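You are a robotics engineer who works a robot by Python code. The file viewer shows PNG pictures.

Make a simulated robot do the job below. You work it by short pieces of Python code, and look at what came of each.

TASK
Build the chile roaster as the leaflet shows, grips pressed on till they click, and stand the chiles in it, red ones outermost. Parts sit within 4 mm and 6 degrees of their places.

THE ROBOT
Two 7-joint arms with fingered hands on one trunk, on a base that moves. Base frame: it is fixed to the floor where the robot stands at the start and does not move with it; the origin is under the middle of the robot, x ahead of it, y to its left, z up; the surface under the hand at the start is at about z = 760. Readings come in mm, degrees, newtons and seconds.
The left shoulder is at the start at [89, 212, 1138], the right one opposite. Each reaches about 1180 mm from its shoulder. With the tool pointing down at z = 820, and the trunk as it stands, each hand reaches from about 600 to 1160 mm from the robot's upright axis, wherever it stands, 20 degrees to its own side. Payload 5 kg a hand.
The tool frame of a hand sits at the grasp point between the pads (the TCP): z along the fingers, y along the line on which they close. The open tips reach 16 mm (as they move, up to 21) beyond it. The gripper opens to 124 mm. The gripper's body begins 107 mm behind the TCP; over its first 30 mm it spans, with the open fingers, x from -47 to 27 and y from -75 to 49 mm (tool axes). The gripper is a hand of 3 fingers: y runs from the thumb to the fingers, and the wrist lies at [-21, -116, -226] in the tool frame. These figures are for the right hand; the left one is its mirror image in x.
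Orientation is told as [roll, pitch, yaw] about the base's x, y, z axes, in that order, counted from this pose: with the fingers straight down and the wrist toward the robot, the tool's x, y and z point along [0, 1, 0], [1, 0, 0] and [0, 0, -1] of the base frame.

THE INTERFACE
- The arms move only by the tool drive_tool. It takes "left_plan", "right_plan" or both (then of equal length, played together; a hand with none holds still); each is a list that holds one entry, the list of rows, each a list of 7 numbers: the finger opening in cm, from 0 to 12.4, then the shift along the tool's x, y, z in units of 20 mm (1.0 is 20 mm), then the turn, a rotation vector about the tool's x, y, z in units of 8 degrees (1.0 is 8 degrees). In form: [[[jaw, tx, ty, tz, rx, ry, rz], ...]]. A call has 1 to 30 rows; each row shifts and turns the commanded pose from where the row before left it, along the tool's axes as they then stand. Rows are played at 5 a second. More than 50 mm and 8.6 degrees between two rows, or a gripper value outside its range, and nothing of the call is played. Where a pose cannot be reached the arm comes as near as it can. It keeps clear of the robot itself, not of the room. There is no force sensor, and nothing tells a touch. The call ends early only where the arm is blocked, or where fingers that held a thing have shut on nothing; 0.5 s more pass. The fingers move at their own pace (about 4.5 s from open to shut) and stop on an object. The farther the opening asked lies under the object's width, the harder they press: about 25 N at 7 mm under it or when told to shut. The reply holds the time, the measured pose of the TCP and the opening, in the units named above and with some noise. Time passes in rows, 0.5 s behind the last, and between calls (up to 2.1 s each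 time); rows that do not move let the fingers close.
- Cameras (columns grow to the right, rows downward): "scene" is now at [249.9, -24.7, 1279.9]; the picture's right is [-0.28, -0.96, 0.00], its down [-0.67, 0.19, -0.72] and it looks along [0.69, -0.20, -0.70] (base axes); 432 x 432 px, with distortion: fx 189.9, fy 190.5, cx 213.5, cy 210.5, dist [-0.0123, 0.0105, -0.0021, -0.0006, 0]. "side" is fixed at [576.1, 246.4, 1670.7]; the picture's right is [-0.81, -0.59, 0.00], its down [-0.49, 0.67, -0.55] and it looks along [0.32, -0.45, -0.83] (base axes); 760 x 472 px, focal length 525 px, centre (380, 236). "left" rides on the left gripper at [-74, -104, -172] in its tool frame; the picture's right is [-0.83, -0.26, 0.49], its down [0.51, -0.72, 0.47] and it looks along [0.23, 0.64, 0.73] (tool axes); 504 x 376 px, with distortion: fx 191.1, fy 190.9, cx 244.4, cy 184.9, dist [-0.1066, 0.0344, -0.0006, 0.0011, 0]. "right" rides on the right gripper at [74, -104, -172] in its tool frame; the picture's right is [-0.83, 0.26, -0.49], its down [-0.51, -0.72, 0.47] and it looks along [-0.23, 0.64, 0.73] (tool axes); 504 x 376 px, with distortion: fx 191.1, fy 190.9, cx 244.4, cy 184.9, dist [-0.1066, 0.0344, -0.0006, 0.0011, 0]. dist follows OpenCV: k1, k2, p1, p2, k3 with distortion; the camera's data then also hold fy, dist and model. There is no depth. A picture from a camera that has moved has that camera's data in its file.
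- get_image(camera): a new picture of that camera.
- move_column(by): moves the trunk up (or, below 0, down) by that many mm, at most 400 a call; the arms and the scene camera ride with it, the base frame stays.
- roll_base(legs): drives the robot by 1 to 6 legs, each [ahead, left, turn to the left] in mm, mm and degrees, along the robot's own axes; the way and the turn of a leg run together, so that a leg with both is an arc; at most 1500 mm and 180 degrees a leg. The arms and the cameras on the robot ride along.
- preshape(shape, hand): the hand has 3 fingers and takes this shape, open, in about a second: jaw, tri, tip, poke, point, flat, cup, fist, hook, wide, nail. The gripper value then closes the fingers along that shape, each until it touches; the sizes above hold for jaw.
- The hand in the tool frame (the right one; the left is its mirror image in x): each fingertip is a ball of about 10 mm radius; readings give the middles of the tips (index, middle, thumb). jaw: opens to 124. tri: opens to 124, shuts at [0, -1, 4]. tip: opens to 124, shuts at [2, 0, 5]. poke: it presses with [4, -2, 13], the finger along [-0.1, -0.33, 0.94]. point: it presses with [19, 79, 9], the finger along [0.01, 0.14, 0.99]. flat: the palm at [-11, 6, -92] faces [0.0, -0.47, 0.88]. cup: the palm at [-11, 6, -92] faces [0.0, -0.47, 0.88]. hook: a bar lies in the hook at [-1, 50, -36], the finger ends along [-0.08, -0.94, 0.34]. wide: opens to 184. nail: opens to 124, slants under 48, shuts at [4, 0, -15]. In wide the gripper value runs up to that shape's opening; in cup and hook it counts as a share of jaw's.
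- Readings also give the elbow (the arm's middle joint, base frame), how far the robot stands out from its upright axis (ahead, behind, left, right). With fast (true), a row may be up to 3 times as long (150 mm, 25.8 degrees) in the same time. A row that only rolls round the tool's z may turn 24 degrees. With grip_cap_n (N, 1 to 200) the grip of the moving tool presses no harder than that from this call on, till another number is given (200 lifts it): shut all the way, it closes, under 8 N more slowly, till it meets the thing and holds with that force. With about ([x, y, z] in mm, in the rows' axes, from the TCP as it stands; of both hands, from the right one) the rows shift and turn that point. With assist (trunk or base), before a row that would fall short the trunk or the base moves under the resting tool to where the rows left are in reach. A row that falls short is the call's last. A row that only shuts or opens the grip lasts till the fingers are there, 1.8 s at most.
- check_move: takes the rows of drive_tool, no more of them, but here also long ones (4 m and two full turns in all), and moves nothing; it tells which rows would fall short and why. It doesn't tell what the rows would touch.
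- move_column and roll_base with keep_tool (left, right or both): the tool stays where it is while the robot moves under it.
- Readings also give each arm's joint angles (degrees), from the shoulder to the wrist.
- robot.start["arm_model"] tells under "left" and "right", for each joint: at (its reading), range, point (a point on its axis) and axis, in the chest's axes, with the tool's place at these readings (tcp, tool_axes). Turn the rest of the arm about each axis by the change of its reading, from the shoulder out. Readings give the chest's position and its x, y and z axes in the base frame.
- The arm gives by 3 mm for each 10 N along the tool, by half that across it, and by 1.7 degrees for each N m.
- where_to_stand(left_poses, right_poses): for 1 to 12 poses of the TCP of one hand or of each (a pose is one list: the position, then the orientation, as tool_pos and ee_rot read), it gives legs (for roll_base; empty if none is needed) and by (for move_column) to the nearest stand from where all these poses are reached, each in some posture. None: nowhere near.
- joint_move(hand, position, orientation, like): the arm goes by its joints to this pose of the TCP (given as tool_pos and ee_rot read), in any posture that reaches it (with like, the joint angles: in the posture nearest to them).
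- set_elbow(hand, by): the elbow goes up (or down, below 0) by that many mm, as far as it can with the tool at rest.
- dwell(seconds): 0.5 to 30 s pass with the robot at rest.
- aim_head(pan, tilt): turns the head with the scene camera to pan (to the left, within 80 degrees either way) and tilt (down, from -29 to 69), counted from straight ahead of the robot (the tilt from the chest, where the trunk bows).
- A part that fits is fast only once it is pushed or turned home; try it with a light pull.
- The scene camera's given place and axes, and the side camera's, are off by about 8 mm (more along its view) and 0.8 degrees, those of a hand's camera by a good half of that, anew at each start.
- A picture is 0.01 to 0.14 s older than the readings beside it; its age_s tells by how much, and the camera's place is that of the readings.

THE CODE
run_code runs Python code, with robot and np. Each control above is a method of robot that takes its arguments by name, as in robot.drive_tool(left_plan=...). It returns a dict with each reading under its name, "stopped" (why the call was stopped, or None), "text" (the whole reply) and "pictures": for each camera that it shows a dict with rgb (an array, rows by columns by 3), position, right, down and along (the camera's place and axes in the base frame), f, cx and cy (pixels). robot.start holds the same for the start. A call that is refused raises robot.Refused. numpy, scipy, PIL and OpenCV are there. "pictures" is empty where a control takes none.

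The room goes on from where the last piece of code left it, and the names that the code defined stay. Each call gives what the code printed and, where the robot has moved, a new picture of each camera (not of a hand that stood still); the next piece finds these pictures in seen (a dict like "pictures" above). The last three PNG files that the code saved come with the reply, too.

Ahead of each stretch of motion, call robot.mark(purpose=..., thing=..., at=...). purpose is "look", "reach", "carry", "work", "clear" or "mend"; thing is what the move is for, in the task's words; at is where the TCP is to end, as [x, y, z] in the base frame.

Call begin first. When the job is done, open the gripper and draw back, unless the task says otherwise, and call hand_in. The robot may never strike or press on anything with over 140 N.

Request:
begin()

```text
The code runs in /workdir/runs/start0.
time_s: 0.0
left_tool_pos: [807.4, 198.2, 1006.1]
left_ee_rot: [-0.1, 0.0, 0.1]
left_opening: 123.7
left_shape: jaw
left_fingertips: [[-9.0, 70.5, 4.1], [16.6, 71.2, 4.8], [0.2, -71.5, 2.0]]
left_joint angles: [83.4, 14.7, -11.5, 106.2, 18.5, -115.1, 16.5]
left_elbow: [468.1, 328.1, 863.5]
right_tool_pos: [611.8, -377.0, 1007.5]
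right_ee_rot: [-0.1, -0.1, 0.0]
right_opening: 123.7
right_shape: jaw
right_fingertips: [[8.8, 71.1, 4.2], [-16.2, 71.9, 5.5], [-0.4, -71.3, 2.1]]
right_joint angles: [28.4, 113.8, 6.4, 129.7, 78.8, -49.7, 54.3]
right_elbow: [144.0, -648.1, 1330.9]
trunk travel left (down, up): [-329.0, 234.0]
robot x, y, heading: [-0.4, -2.7, 0.1]
stands out: [904.0, 289.0, 403.0, 744.0]
chest position: [72.7, -0.6, 1148.9]
chest axes: [[0.8331, 0.0, -0.5531], [0.0, 1.0, 0.0], [0.5531, 0.0, 0.8331]]
head pan, tilt: [-16.0, 44.4]
at 0 s; pictures: scene, right, left, side
```

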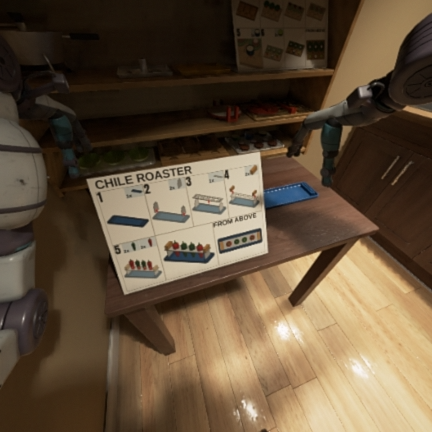

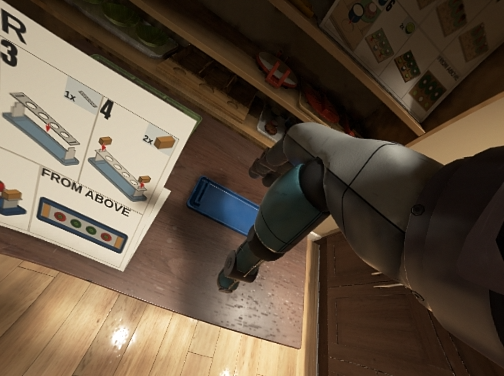

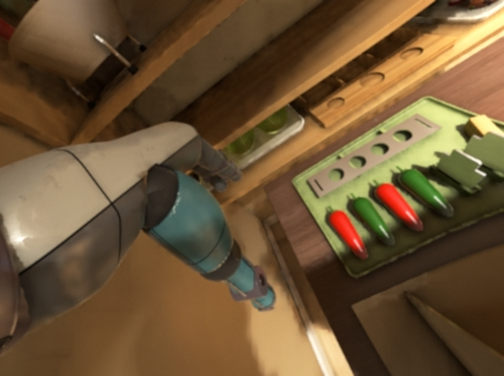

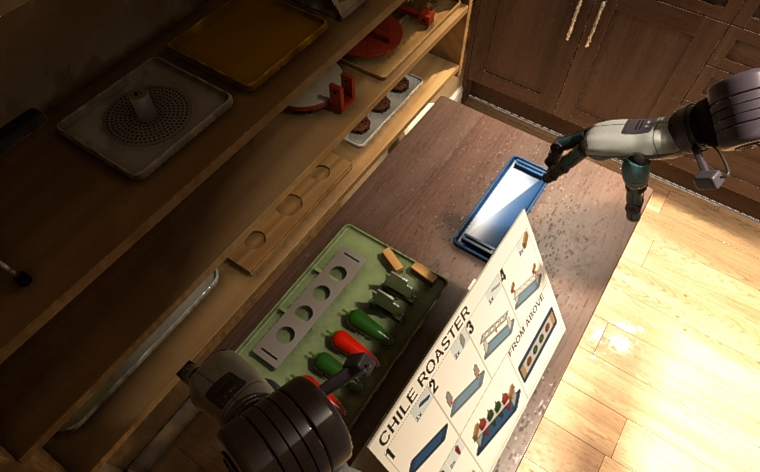

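```python
from PIL import Image
import cv2, json
print(robot.start.keys())
print(robot.start['arm_model'])
P={c:robot.get_image(camera=c)['pictures'][c] for c in ['scene','side','left','right']}
for c,p in P.items():
    print(c,{k:v for k,v in p.items() if k!='rgb'})
def crop(p,box,s,name):
    a=p['rgb'] if isinstance(p,dict) else p
    im=Image.fromarray(np.asarray(a).astype(np.uint8)).crop(box)
    im=im.resize((int(im.width*s),int(im.height*s)),Image.LANCZOS); im.save(name)
crop(P['scene'],(80,140,280,305),6,'a.png')
crop(P['right'],(0,20,260,280),4,'b.png')
crop(P['side'],(230,140,600,472),3.5,'c.png')
```

```text
dict_keys(['stopped', 'text', 'time_s', 'left_tool_pos', 'left_ee_rot', 'left_opening', 'left_shape', 'left_fingertips', 'left_joint angles', 'left_elbow', 'right_tool_pos', 'right_ee_rot', 'right_opening', 'right_shape', 'right_fingertips', 'right_joint angles', 'right_elbow', 'trunk travel left (down, up)', 'robot x, y, heading', 'stands out', 'chest position', 'chest axes', 'head pan, tilt', 'pictures', 'arm_model'])
{'left': {'at': [83.39, 14.75, -11.55, 106.23, 18.52, -115.13, 16.5], 'range': [[-66.0, 170.0], [-23.0, 147.0], [-147.0, 147.0], [2.0, 144.0], [-164.0, 164.0], [-115.0, 115.0], [-172.0, 172.0]], 'point': [[20.0, 127.9, 0.0], [20.0, 211.7, 0.0], [157.9, 248.3, -16.0], [485.4, 326.5, -18.5], [504.4, 297.1, 123.0], [470.9, 219.9, 411.3], [522.7, 219.9, 393.0]], 'axis': [[0.0, -1.0, 0.0], [0.115, 0.0, 0.9934], [-0.9606, -0.2545, 0.1113], [0.2247, -0.9475, -0.2275], [0.1117, 0.257, -0.9599], [-0.0944, -0.9589, -0.2677], [-0.943, -0.0001, 0.3327]], 'slides': [False, False, False, False, False, False, False], 'tcp': [692.1, 198.5, 287.4], 'tool_axes': [[-0.0001, 1.0, -0.0001], [0.8332, 0.0001, 0.5529], [0.5529, 0.0, -0.8332]]}, 'right': {'at': [28.37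, 113.83, 6.38, 129.71, 78.78, -49.68, 54.26], 'range': [[-66.0, 170.0], [-23.0, 147.0], [-147.0, 147.0], [2.0, 144.0], [-164.0, 164.0], [-115.0, 115.0], [-172.0, 172.0]], 'point': [[20.0, -128.0, 0.0], [20.0, -211.7, 0.0], [-7.6, -343.0, 51.0], [-42.2, -647.8, 190.2], [78.6, -584.5, 241.9], [306.3, -398.7, 303.4], [358.2, -398.7, 285.2]], 'axis': [[0.0, -1.0, 0.0], [-0.8799, 0.0, -0.4752], [-0.192, -0.9148, 0.3554], [-0.5297, 0.4015, 0.7471], [0.7582, 0.6189, 0.205], [0.2698, -0.5841, 0.7655], [0.9432, 0.0002, -0.3323]], 'slides': [False, False, False, False, False, False, False], 'tcp': [527.5, -377.3, 179.7], 'tool_axes': [[-0.0001, 1.0, 0.0001], [0.833, 0.0, 0.5533], [0.5533, 0.0002, -0.833]]}}
scene {'position': array([ 249.9,  -24.7, 1279.9]), 'right': array([-0.2763, -0.9611,  0.    ]), 'down': array([-0.6718,  0.1931, -0.7151]), 'along': array([ 0.6872, -0.1976, -0.699 ]), 'f': 189.9, 'cx': 213.5, 'cy': 210.5, 'fy': 190.5, 'dist': array([-0.0123,  0.0105, -0.0021, -0.0006,  0.    ]), 'model': 'radial', 'age_s': 0.043}
side {'position': array([ 576.1,  246.4, 1670.7]), 'right': array([-0.8091, -0.5876,  0.    ]), 'down': array([-0.4901,  0.6748, -0.5517]), 'along': array([ 0.3242, -0.4464, -0.834 ]), 'f': 524.8, 'cx': 380.0, 'cy': 236.0, 'age_s': 0.094}
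left {'position': array([ 704.9,  124.7, 1176.7]), 'right': array([-0.2604, -0.831 , -0.4915]), 'down': array([-0.7221,  0.5056, -0.4722]), 'along': array([ 0.6409,  0.2319, -0.7318]), 'f': 191.1, 'cx': 244.4, 'cy': 184.9, 'fy': 190.9, 'dist': array([-0.1066,  0.0344, -0.0006,  0.0011,  0.    ]), 'model': 'radial', 'age_s': 0.034}
right {'position': array([ 507.7, -303.9, 1178.8]), 'right': array([ 0.2611, -0.8307,  0.4917]), 'down': array([-0.722 , -0.5061, -0.4717]), 'along': array([ 0.6407, -0.2319, -0.7319]), 'f': 191.1, 'cx': 244.4, 'cy': 184.9, 'fy': 190.9, 'dist': array([-0.1066,  0.0344, -0.0006,  0.0011,  0.    ]), 'model': 'radial', 'age_s': 0.027}
at 0 s; pictures: a.png, b.png, c.png
```

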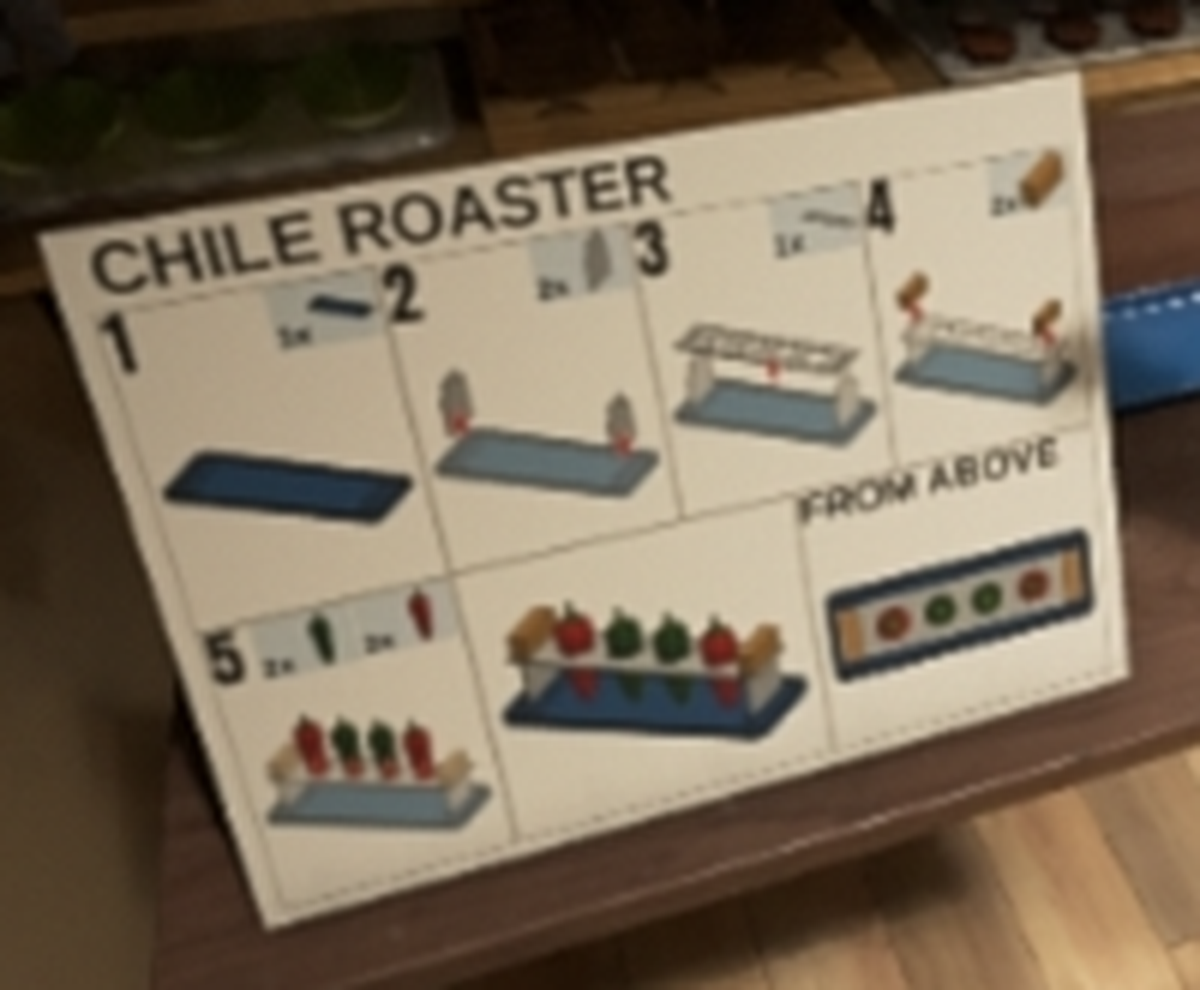

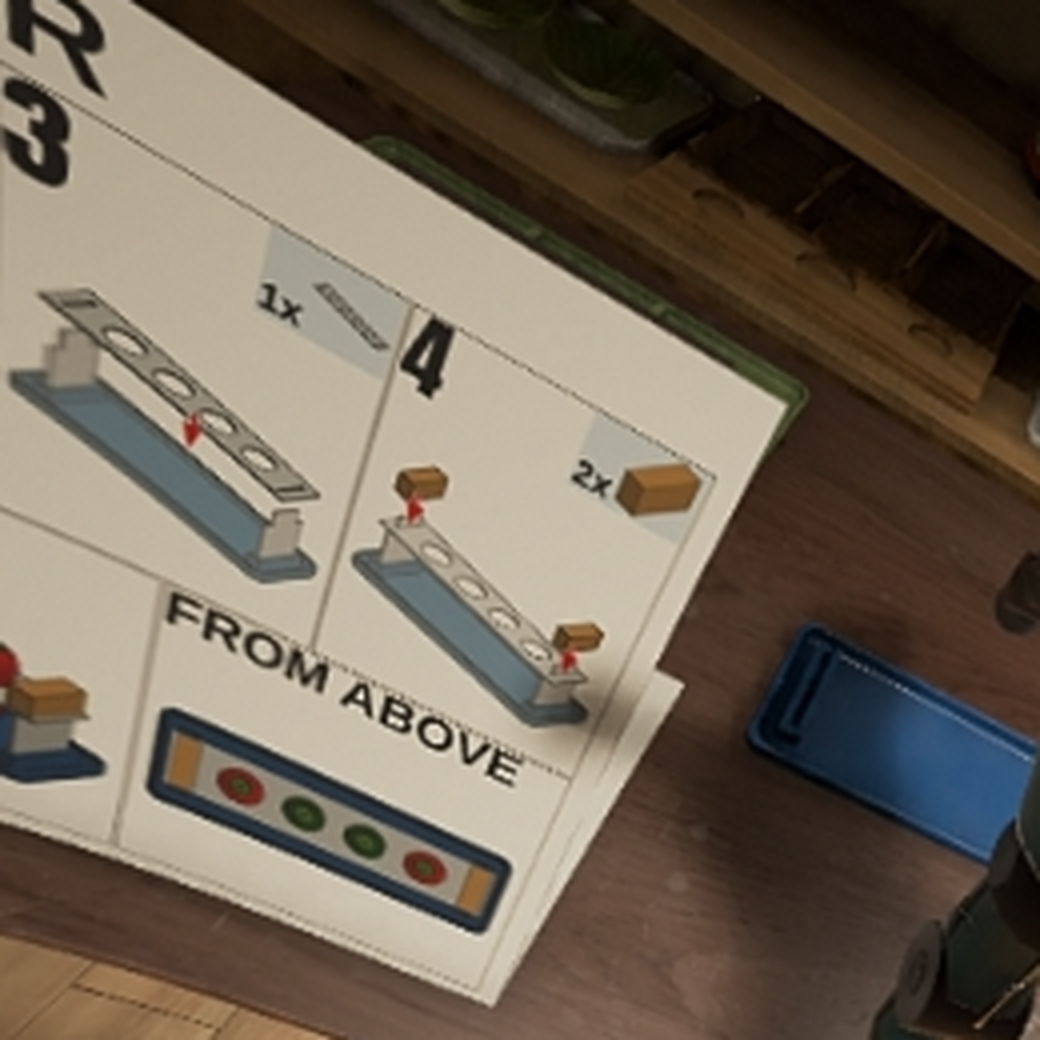

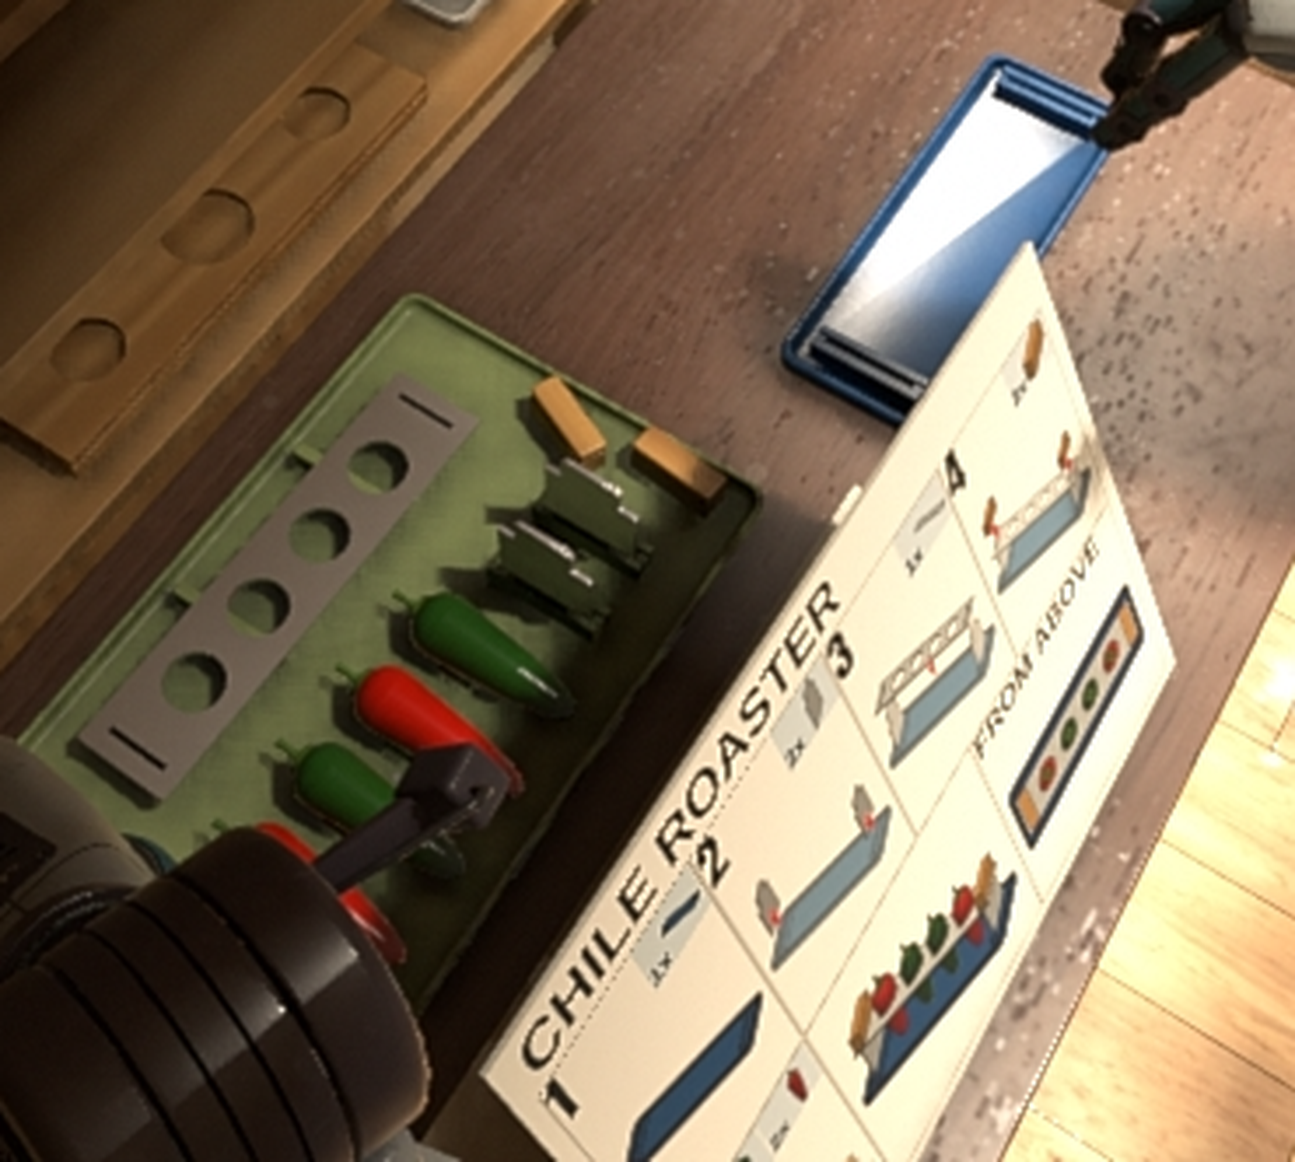

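```python
def avg(cam,n=6):
    ps=[robot.get_image(camera=cam)['pictures'][cam] for i in range(n)]
    p=dict(ps[0]); p['rgb']=np.mean([np.asarray(q['rgb'],float) for q in ps],0)
    for k in ['position','right','down','along']:
        p[k]=np.mean([np.asarray(q[k],float) for q in ps],0)
    return p
P0={c:avg(c) for c in ['scene','side','left','right']}
def crop(p,box,s,name,gamma=1.0,grid=None):
    a=p['rgb'] if isinstance(p,dict) else p
    a=np.clip(255*(np.asarray(a,float)/255)**gamma,0,255).astype(np.uint8)
    im=Image.fromarray(a).crop(box)
    im=im.resize((int(im.width*s),int(im.height*s)),Image.BICUBIC)
    if grid:
        from PIL import ImageDraw
        d=ImageDraw.Draw(im)
        for u in range((box[0]//grid+1)*grid,box[2],grid):
            x=(u+0.5-box[0])*s; d.line([(x,0),(x,10)],fill=(255,255,0)); d.text((x+2,10),str(u),fill=(255,255,0))
        for v in range((box[1]//grid+1)*grid,box[3],grid):
            y=(v+0.5-box[1])*s; d.line([(0,y),(10,y)],fill=(255,255,0)); d.text((12,y-4),str(v),fill=(255,255,0))
    if name: im.save(name)
    return im
crop(P0['left'],(280,80,504,300),5,'a.png',0.8,20)
crop(P0['side'],(340,220,460,340),9,'b.png',0.7,10)
crop(P0['side'],(440,145,560,270),9,'c.png',0.8,10)
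```

```text
at 0 s; pictures: a.png, b.png, c.png
```

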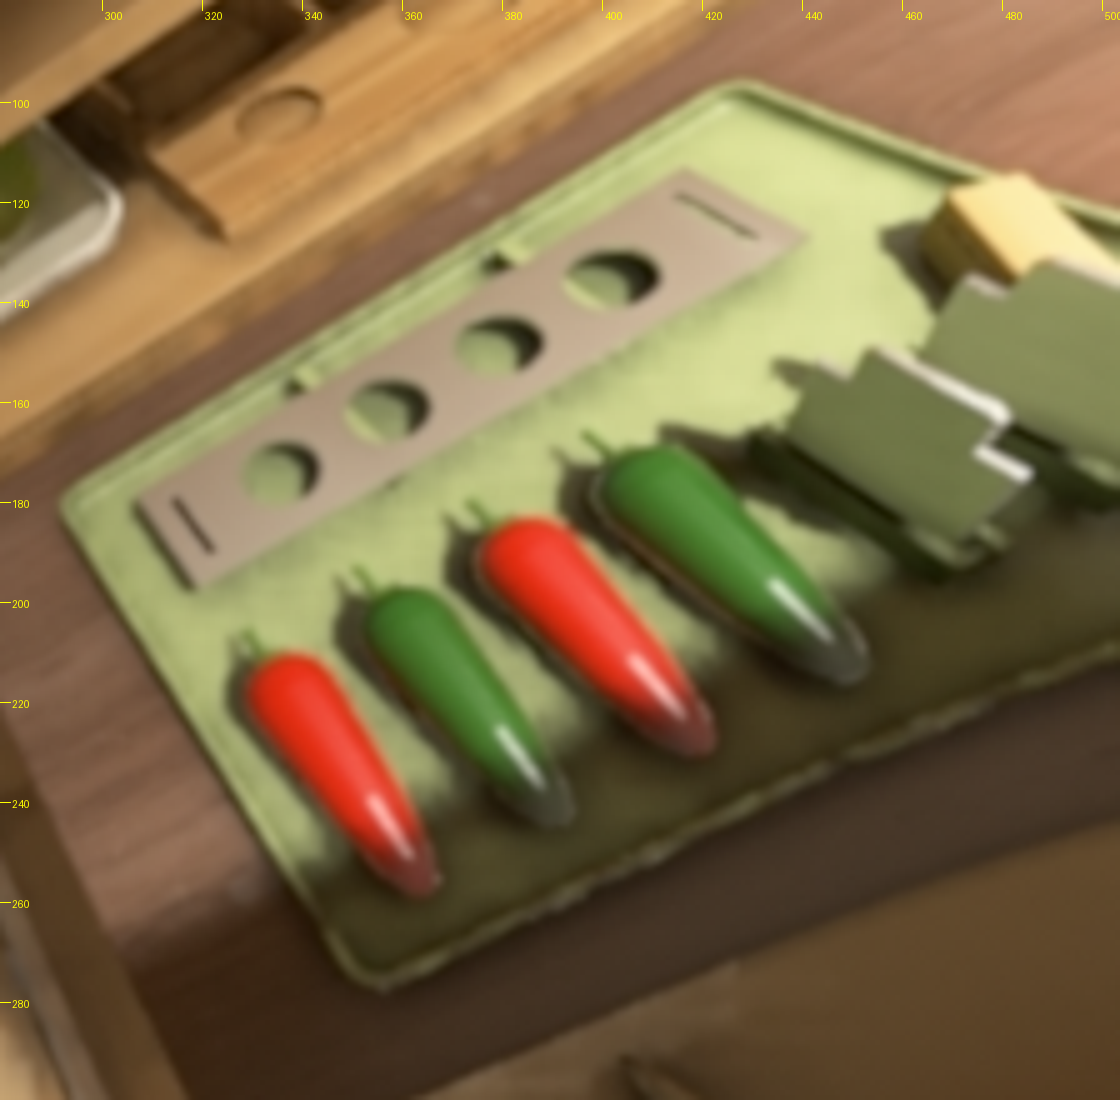

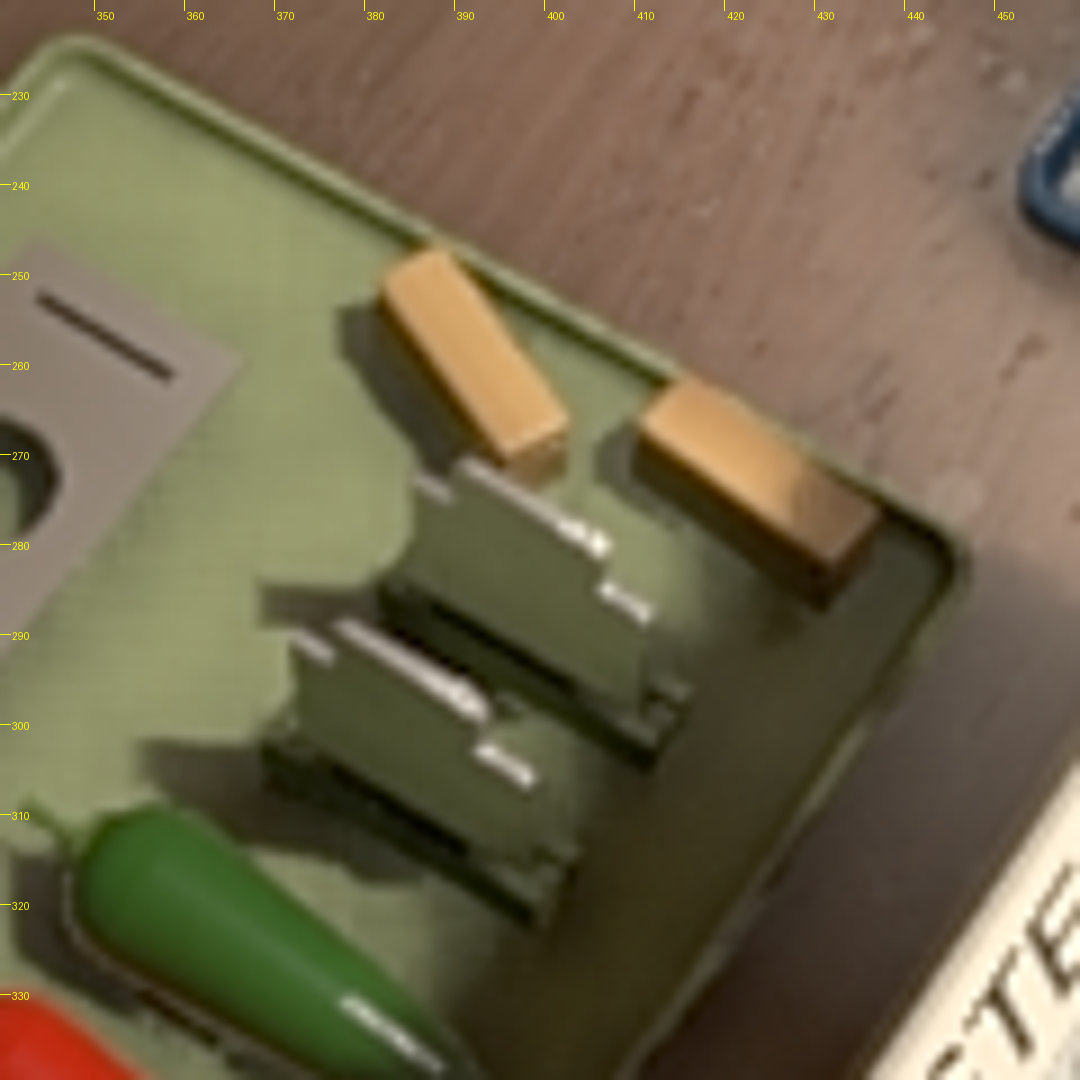

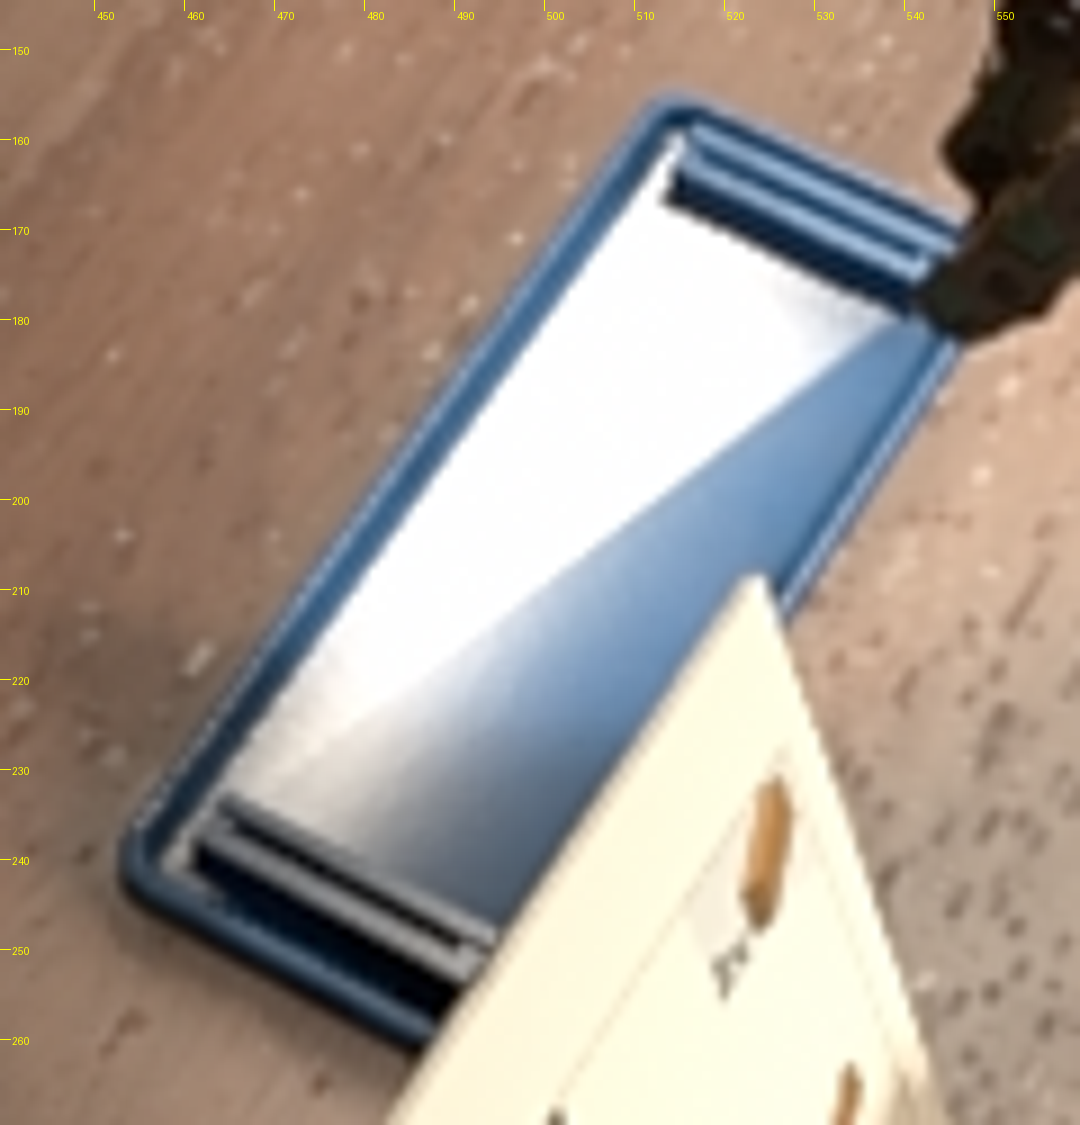

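```python
from scipy.spatial.transform import Rotation as Rot
from scipy.optimize import least_squares
np.set_printoptions(precision=2,suppress=True,linewidth=150)
def camR(p): return np.array([p['right'],p['down'],p['along']],float)
def proj(p,X):
    X=np.asarray(X,float); c=(X-np.asarray(p['position']))@camR(p).T
    x=c[...,0]/c[...,2]; y=c[...,1]/c[...,2]
    if 'dist' in p:
        k1,k2,p1,p2,k3=p['dist']; r2=x*x+y*y; f=1+k1*r2+k2*r2**2+k3*r2**3
        x,y=x*f+2*p1*x*y+p2*(r2+2*x*x), y*f+p1*(r2+2*y*y)+2*p2*x*y
    return np.stack([p['f']*x+p['cx'],p.get('fy',p['f'])*y+p['cy']],-1)
def ray(p,uv):
    xd=(uv[0]-p['cx'])/p['f']; yd=(uv[1]-p['cy'])/p.get('fy',p['f']); x,y=xd,yd
    if 'dist' in p:
        k1,k2,p1,p2,k3=p['dist']
        for i in range(30):
            r2=x*x+y*y; f=1+k1*r2+k2*r2**2+k3*r2**3
            x,y=(xd-2*p1*x*y-p2*(r2+2*x*x))/f,(yd-p1*(r2+2*y*y)-2*p2*x*y)/f
    d=np.array([x,y,1])@camR(p); return d/np.linalg.norm(d)
def onz(p,uv,z):
    d=ray(p,uv); o=np.asarray(p['position']); return o+d*(z-o[2])/d[2]
def tri(*obs):
    A=np.zeros((3,3)); b=np.zeros(3)
    for p,uv in obs:
        d=ray(p,uv); M=np.eye(3)-np.outer(d,d); A+=M; b+=M@np.asarray(p['position'])
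    X=np.linalg.solve(A,b)
    return X,[np.round(proj(p,X)-uv,1) for p,uv in obs]
def ortho(p,xr,yr,z,s,name=None,gamma=0.8,grid=20):
    # picture: up = +x, left = +y
    from PIL import ImageDraw
    xs=xr[1]-(np.arange(int((xr[1]-xr[0])*s))+.5)/s; ys=yr[1]-(np.arange(int((yr[1]-yr[0])*s))+.5)/s
    X,Y=np.meshgrid(xs,ys,indexing='ij'); uv=proj(p,np.stack([X,Y,np.full_like(X,z)],-1))-0.5
    a=cv2.remap(np.asarray(p['rgb'],np.float32),uv[...,0].astype(np.float32),uv[...,1].astype(np.float32),cv2.INTER_CUBIC)
    a=np.clip(255*(np.clip(a,0,255)/255)**gamma,0,255).astype(np.uint8); im=Image.fromarray(a); d=ImageDraw.Draw(im)
    gx=range(int(np.ceil(xr[0]/grid)*grid),int(xr[1]),grid); gy=range(int(np.ceil(yr[0]/grid)*grid),int(yr[1]),grid)
    for x in gx: d.text((2,(xr[1]-x)*s-5),str(x),fill=(255,255,0))
    for y in gy: d.text(((yr[1]-y)*s-8,2),str(y),fill=(255,255,0))
    for x in gx:
        for y in gy:
            u,v=(yr[1]-y)*s,(xr[1]-x)*s; d.line([(u-2,v),(u+2,v)],fill=(0,255,255)); d.line([(u,v-2),(u,v+2)],fill=(0,255,255))
    if name: im.save(name)
    return im
S,L,Rr,Sc=P0['side'],P0['left'],P0['right'],P0['scene']
def cu(box,s): return lambda x,y:(box[0]+x/s,box[1]+y/s)
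l=cu((280,80),5); s1=cu((340,220),9); s2=cu((440,145),9); s3=cu((230,140),3.5); sc=cu((80,140),6); r=cu((0,20),4)
print('rack corner',tri((L,l(810,236)),(S,s1(243,358))))
print('rack corner',tri((L,l(684,168)),(S,s1(38,238))))
print('rack corner',tri((L,l(198,588)),(S,s3(160,797))))
print('rack corner',tri((L,l(138,499)),(S,s3(78,741))))
print('plate tab',tri((L,l(873,350)),(S,s1(340,624))),tri((L,l(1010,417)),(S,s1(487,710))))
print('plate sh',tri((L,l(1031,474)),(S,s1(534,780))))
print('plate2 tab',tri((L,l(1045,258)),(S,s1(460,462))))
print('grip',tri((L,l(1020,173)),(S,s1(440,245))))
print('tray',tri((L,l(738,80)),(S,s1(75,38))))
print('leaf TR',tri((Sc,sc(1080,72)),(S,s3(1030,241)),(Rr,r(788,403))))
print('leaf TL',tri((Sc,sc(38,233)),(S,s3(482,1073))))
print('leaf BR',tri((Sc,sc(1128,677)),(S,s3(1176,662)),(Rr,r(493,1005))))
print('leaf BL',onz(Sc,sc(270,928),760))
print('base',tri((S,s2(125,885)),(Rr,r(810,625))))
ortho(S,(400,1150),(-700,300),765,1.2,'a.png',grid=50)
ortho(L,(680,1060),(-250,230),770,2.5,'b.png',grid=20)
ortho(Rr,(400,1150),(-700,300),765,1.2,'c.png',grid=50)
```

```text
rack corner (array([ 897.77, -157.12,  808.27]), [array([-1.2, -0.3]), array([0.9, 0.2])])
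rack corner (array([ 951.68, -155.79,  808.25]), [array([-1.2, -0.1]), array([1., 0.])])
rack corner (array([913.09,  96.91, 766.3 ]), [array([-0.1,  0.2]), array([ 0. , -0.3])])
rack corner (array([964.15,  99.59, 775.37]), [array([-0.5,  0.8]), array([ 0.3, -1.2])])
plate tab (array([826.02, -93.07, 866.16]), [array([-1. , -0.5]), array([0.6, 0.3])]) (array([792.33, -92.83, 869.88]), [array([-0.5, -0.3]), array([0.3, 0.2])])
plate sh (array([780.29, -91.01, 858.14]), [array([-0.1, -0.1]), array([0.1, 0. ])])
plate2 tab (array([ 827.59, -134.77,  867.74]), [array([-1.1, -0.4]), array([0.6, 0.3])])
grip (array([ 877.91, -200.38,  816.12]), [array([-1.2, -0.3]), array([0.6, 0.2])])
tray (array([ 980.75, -205.18,  801.79]), [array([-1.1, -0. ]), array([0.9, 0. ])])
leaf TR (array([ 677.32, -272.6 , 1031.27]), [array([-2.4,  0.5]), array([ 2.5, -3.8]), array([-1.2,  2.6])])
leaf TL (array([ 663.98,  149.46, 1035.75]), [array([ 0.2, -0.1]), array([-0.1,  0.5])])
leaf BR (array([ 533.58, -279.95,  759.45]), [array([-2.6, -1.1]), array([-2.2, -3.1]), array([-2.2,  7.5])])
leaf BL [514.55 148.09 760.  ]
base (array([ 798.18, -311.16,  780.39]), [array([-0.9, -4.3]), array([-3.2,  1.5])])
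at 0 s; pictures: a.png, b.png, c.png
```

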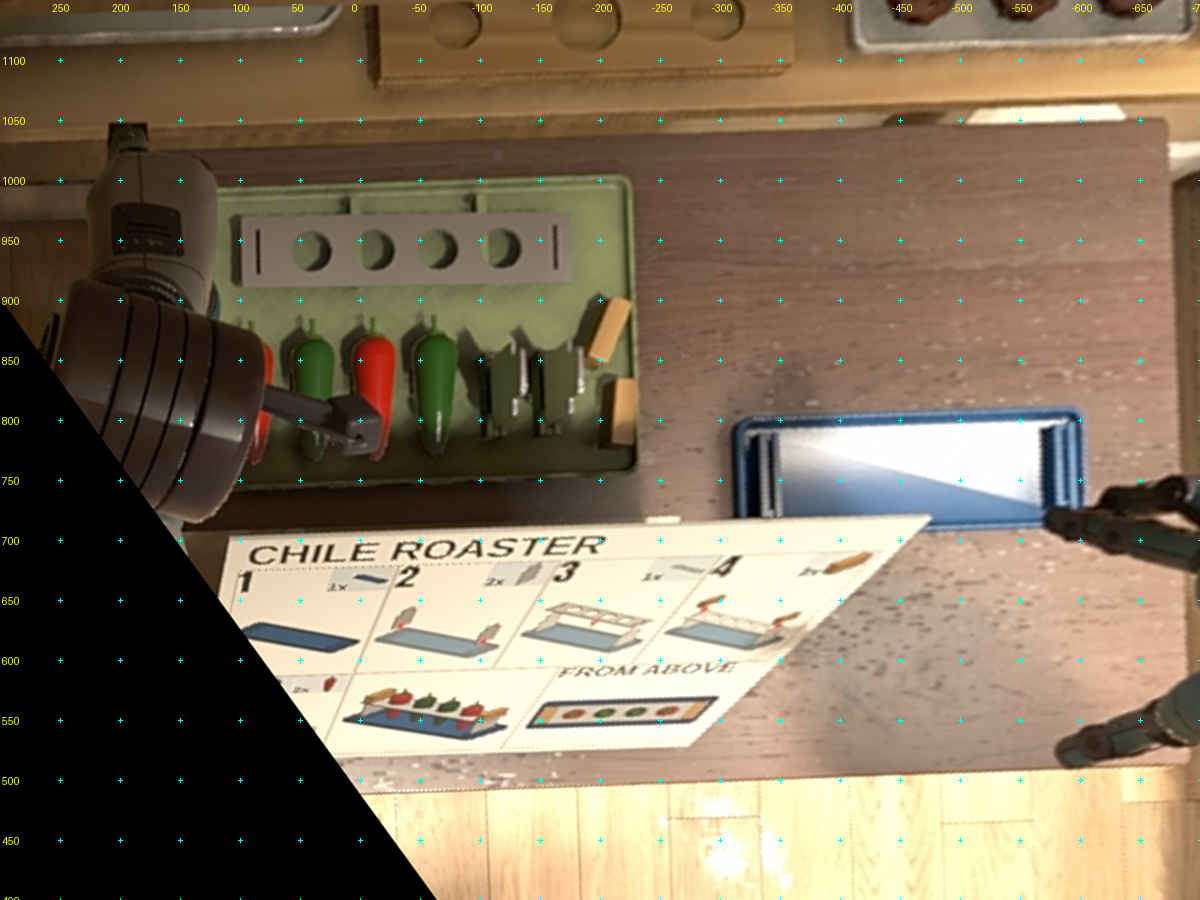

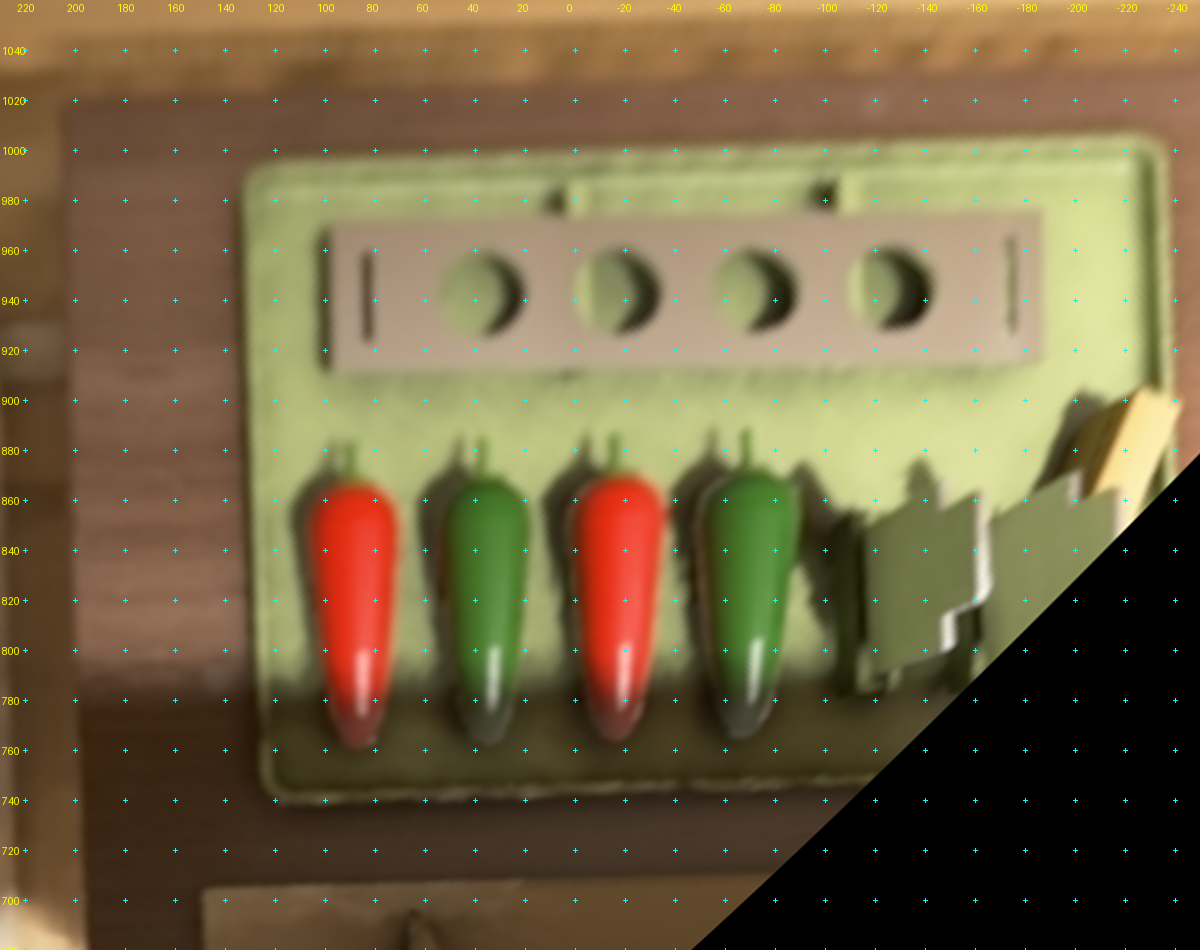

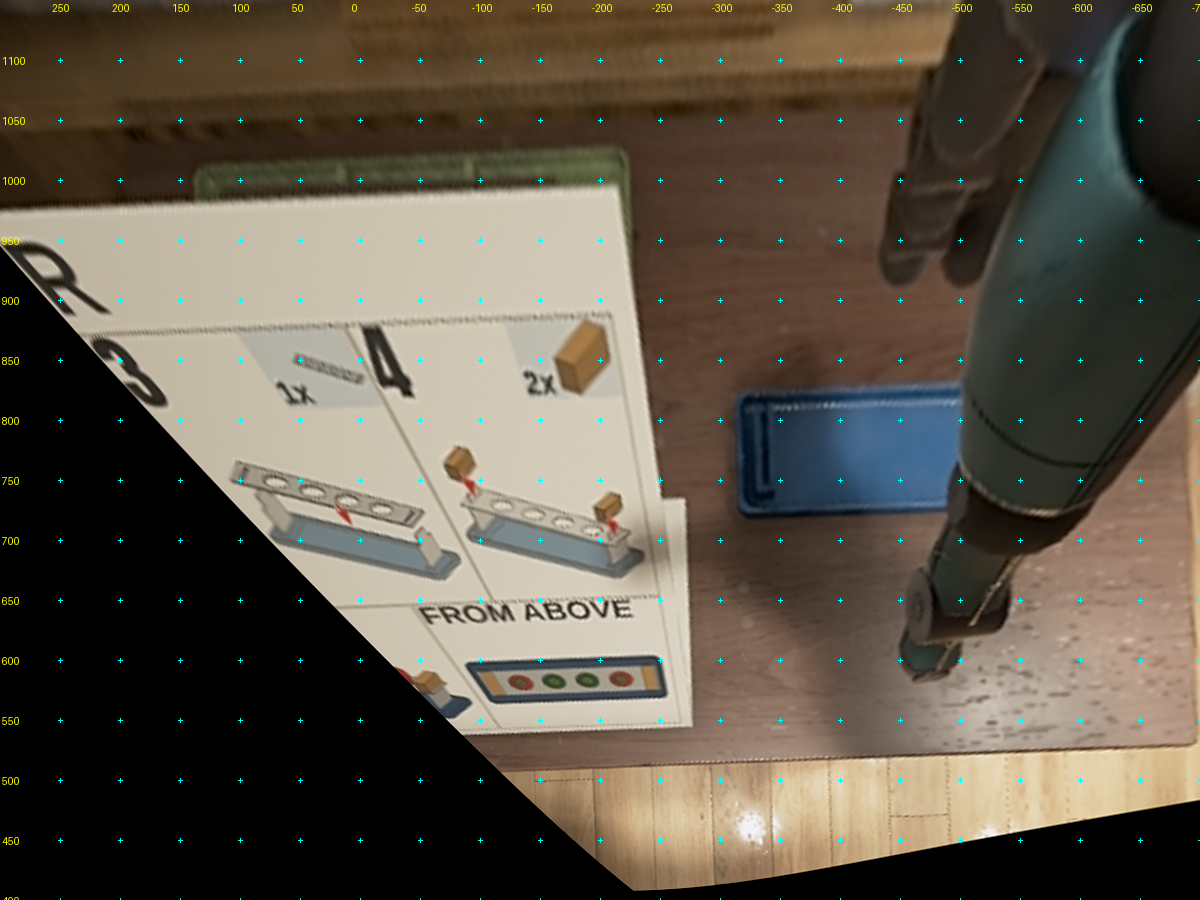

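```python
crop(Sc,(0,0,432,432),2.6,'a.png',0.55,20)
crop(S,(0,0,760,472),1.8,'b.png',0.55,20)
crop(L,(0,0,504,376),2.4,'c.png',0.7,20)
print(robot.start['text'])
print([m for m in dir(robot) if not m.startswith('_')])
```

```text
time_s: 0.0
left_tool_pos: [807.4, 198.2, 1006.1]
left_ee_rot: [-0.1, 0.0, 0.1]
left_opening: 123.7
left_shape: jaw
left_fingertips: [[-9.0, 70.5, 4.1], [16.6, 71.2, 4.8], [0.2, -71.5, 2.0]]
left_joint angles: [83.4, 14.7, -11.5, 106.2, 18.5, -115.1, 16.5]
left_elbow: [468.1, 328.1, 863.5]
right_tool_pos: [611.8, -377.0, 1007.5]
right_ee_rot: [-0.1, -0.1, 0.0]
right_opening: 123.7
right_shape: jaw
right_fingertips: [[8.8, 71.1, 4.2], [-16.2, 71.9, 5.5], [-0.4, -71.3, 2.1]]
right_joint angles: [28.4, 113.8, 6.4, 129.7, 78.8, -49.7, 54.3]
right_elbow: [144.0, -648.1, 1330.9]
trunk travel left (down, up): [-329.0, 234.0]
robot x, y, heading: [-0.4, -2.7, 0.1]
stands out: [904.0, 289.0, 403.0, 744.0]
chest position: [72.7, -0.6, 1148.9]
chest axes: [[0.8331, 0.0, -0.5531], [0.0, 1.0, 0.0], [0.5531, 0.0, 0.8331]]
head pan, tilt: [-16.0, 44.4]
['Refused', 'start']
at 0 s; pictures: a.png, b.png, c.png
```

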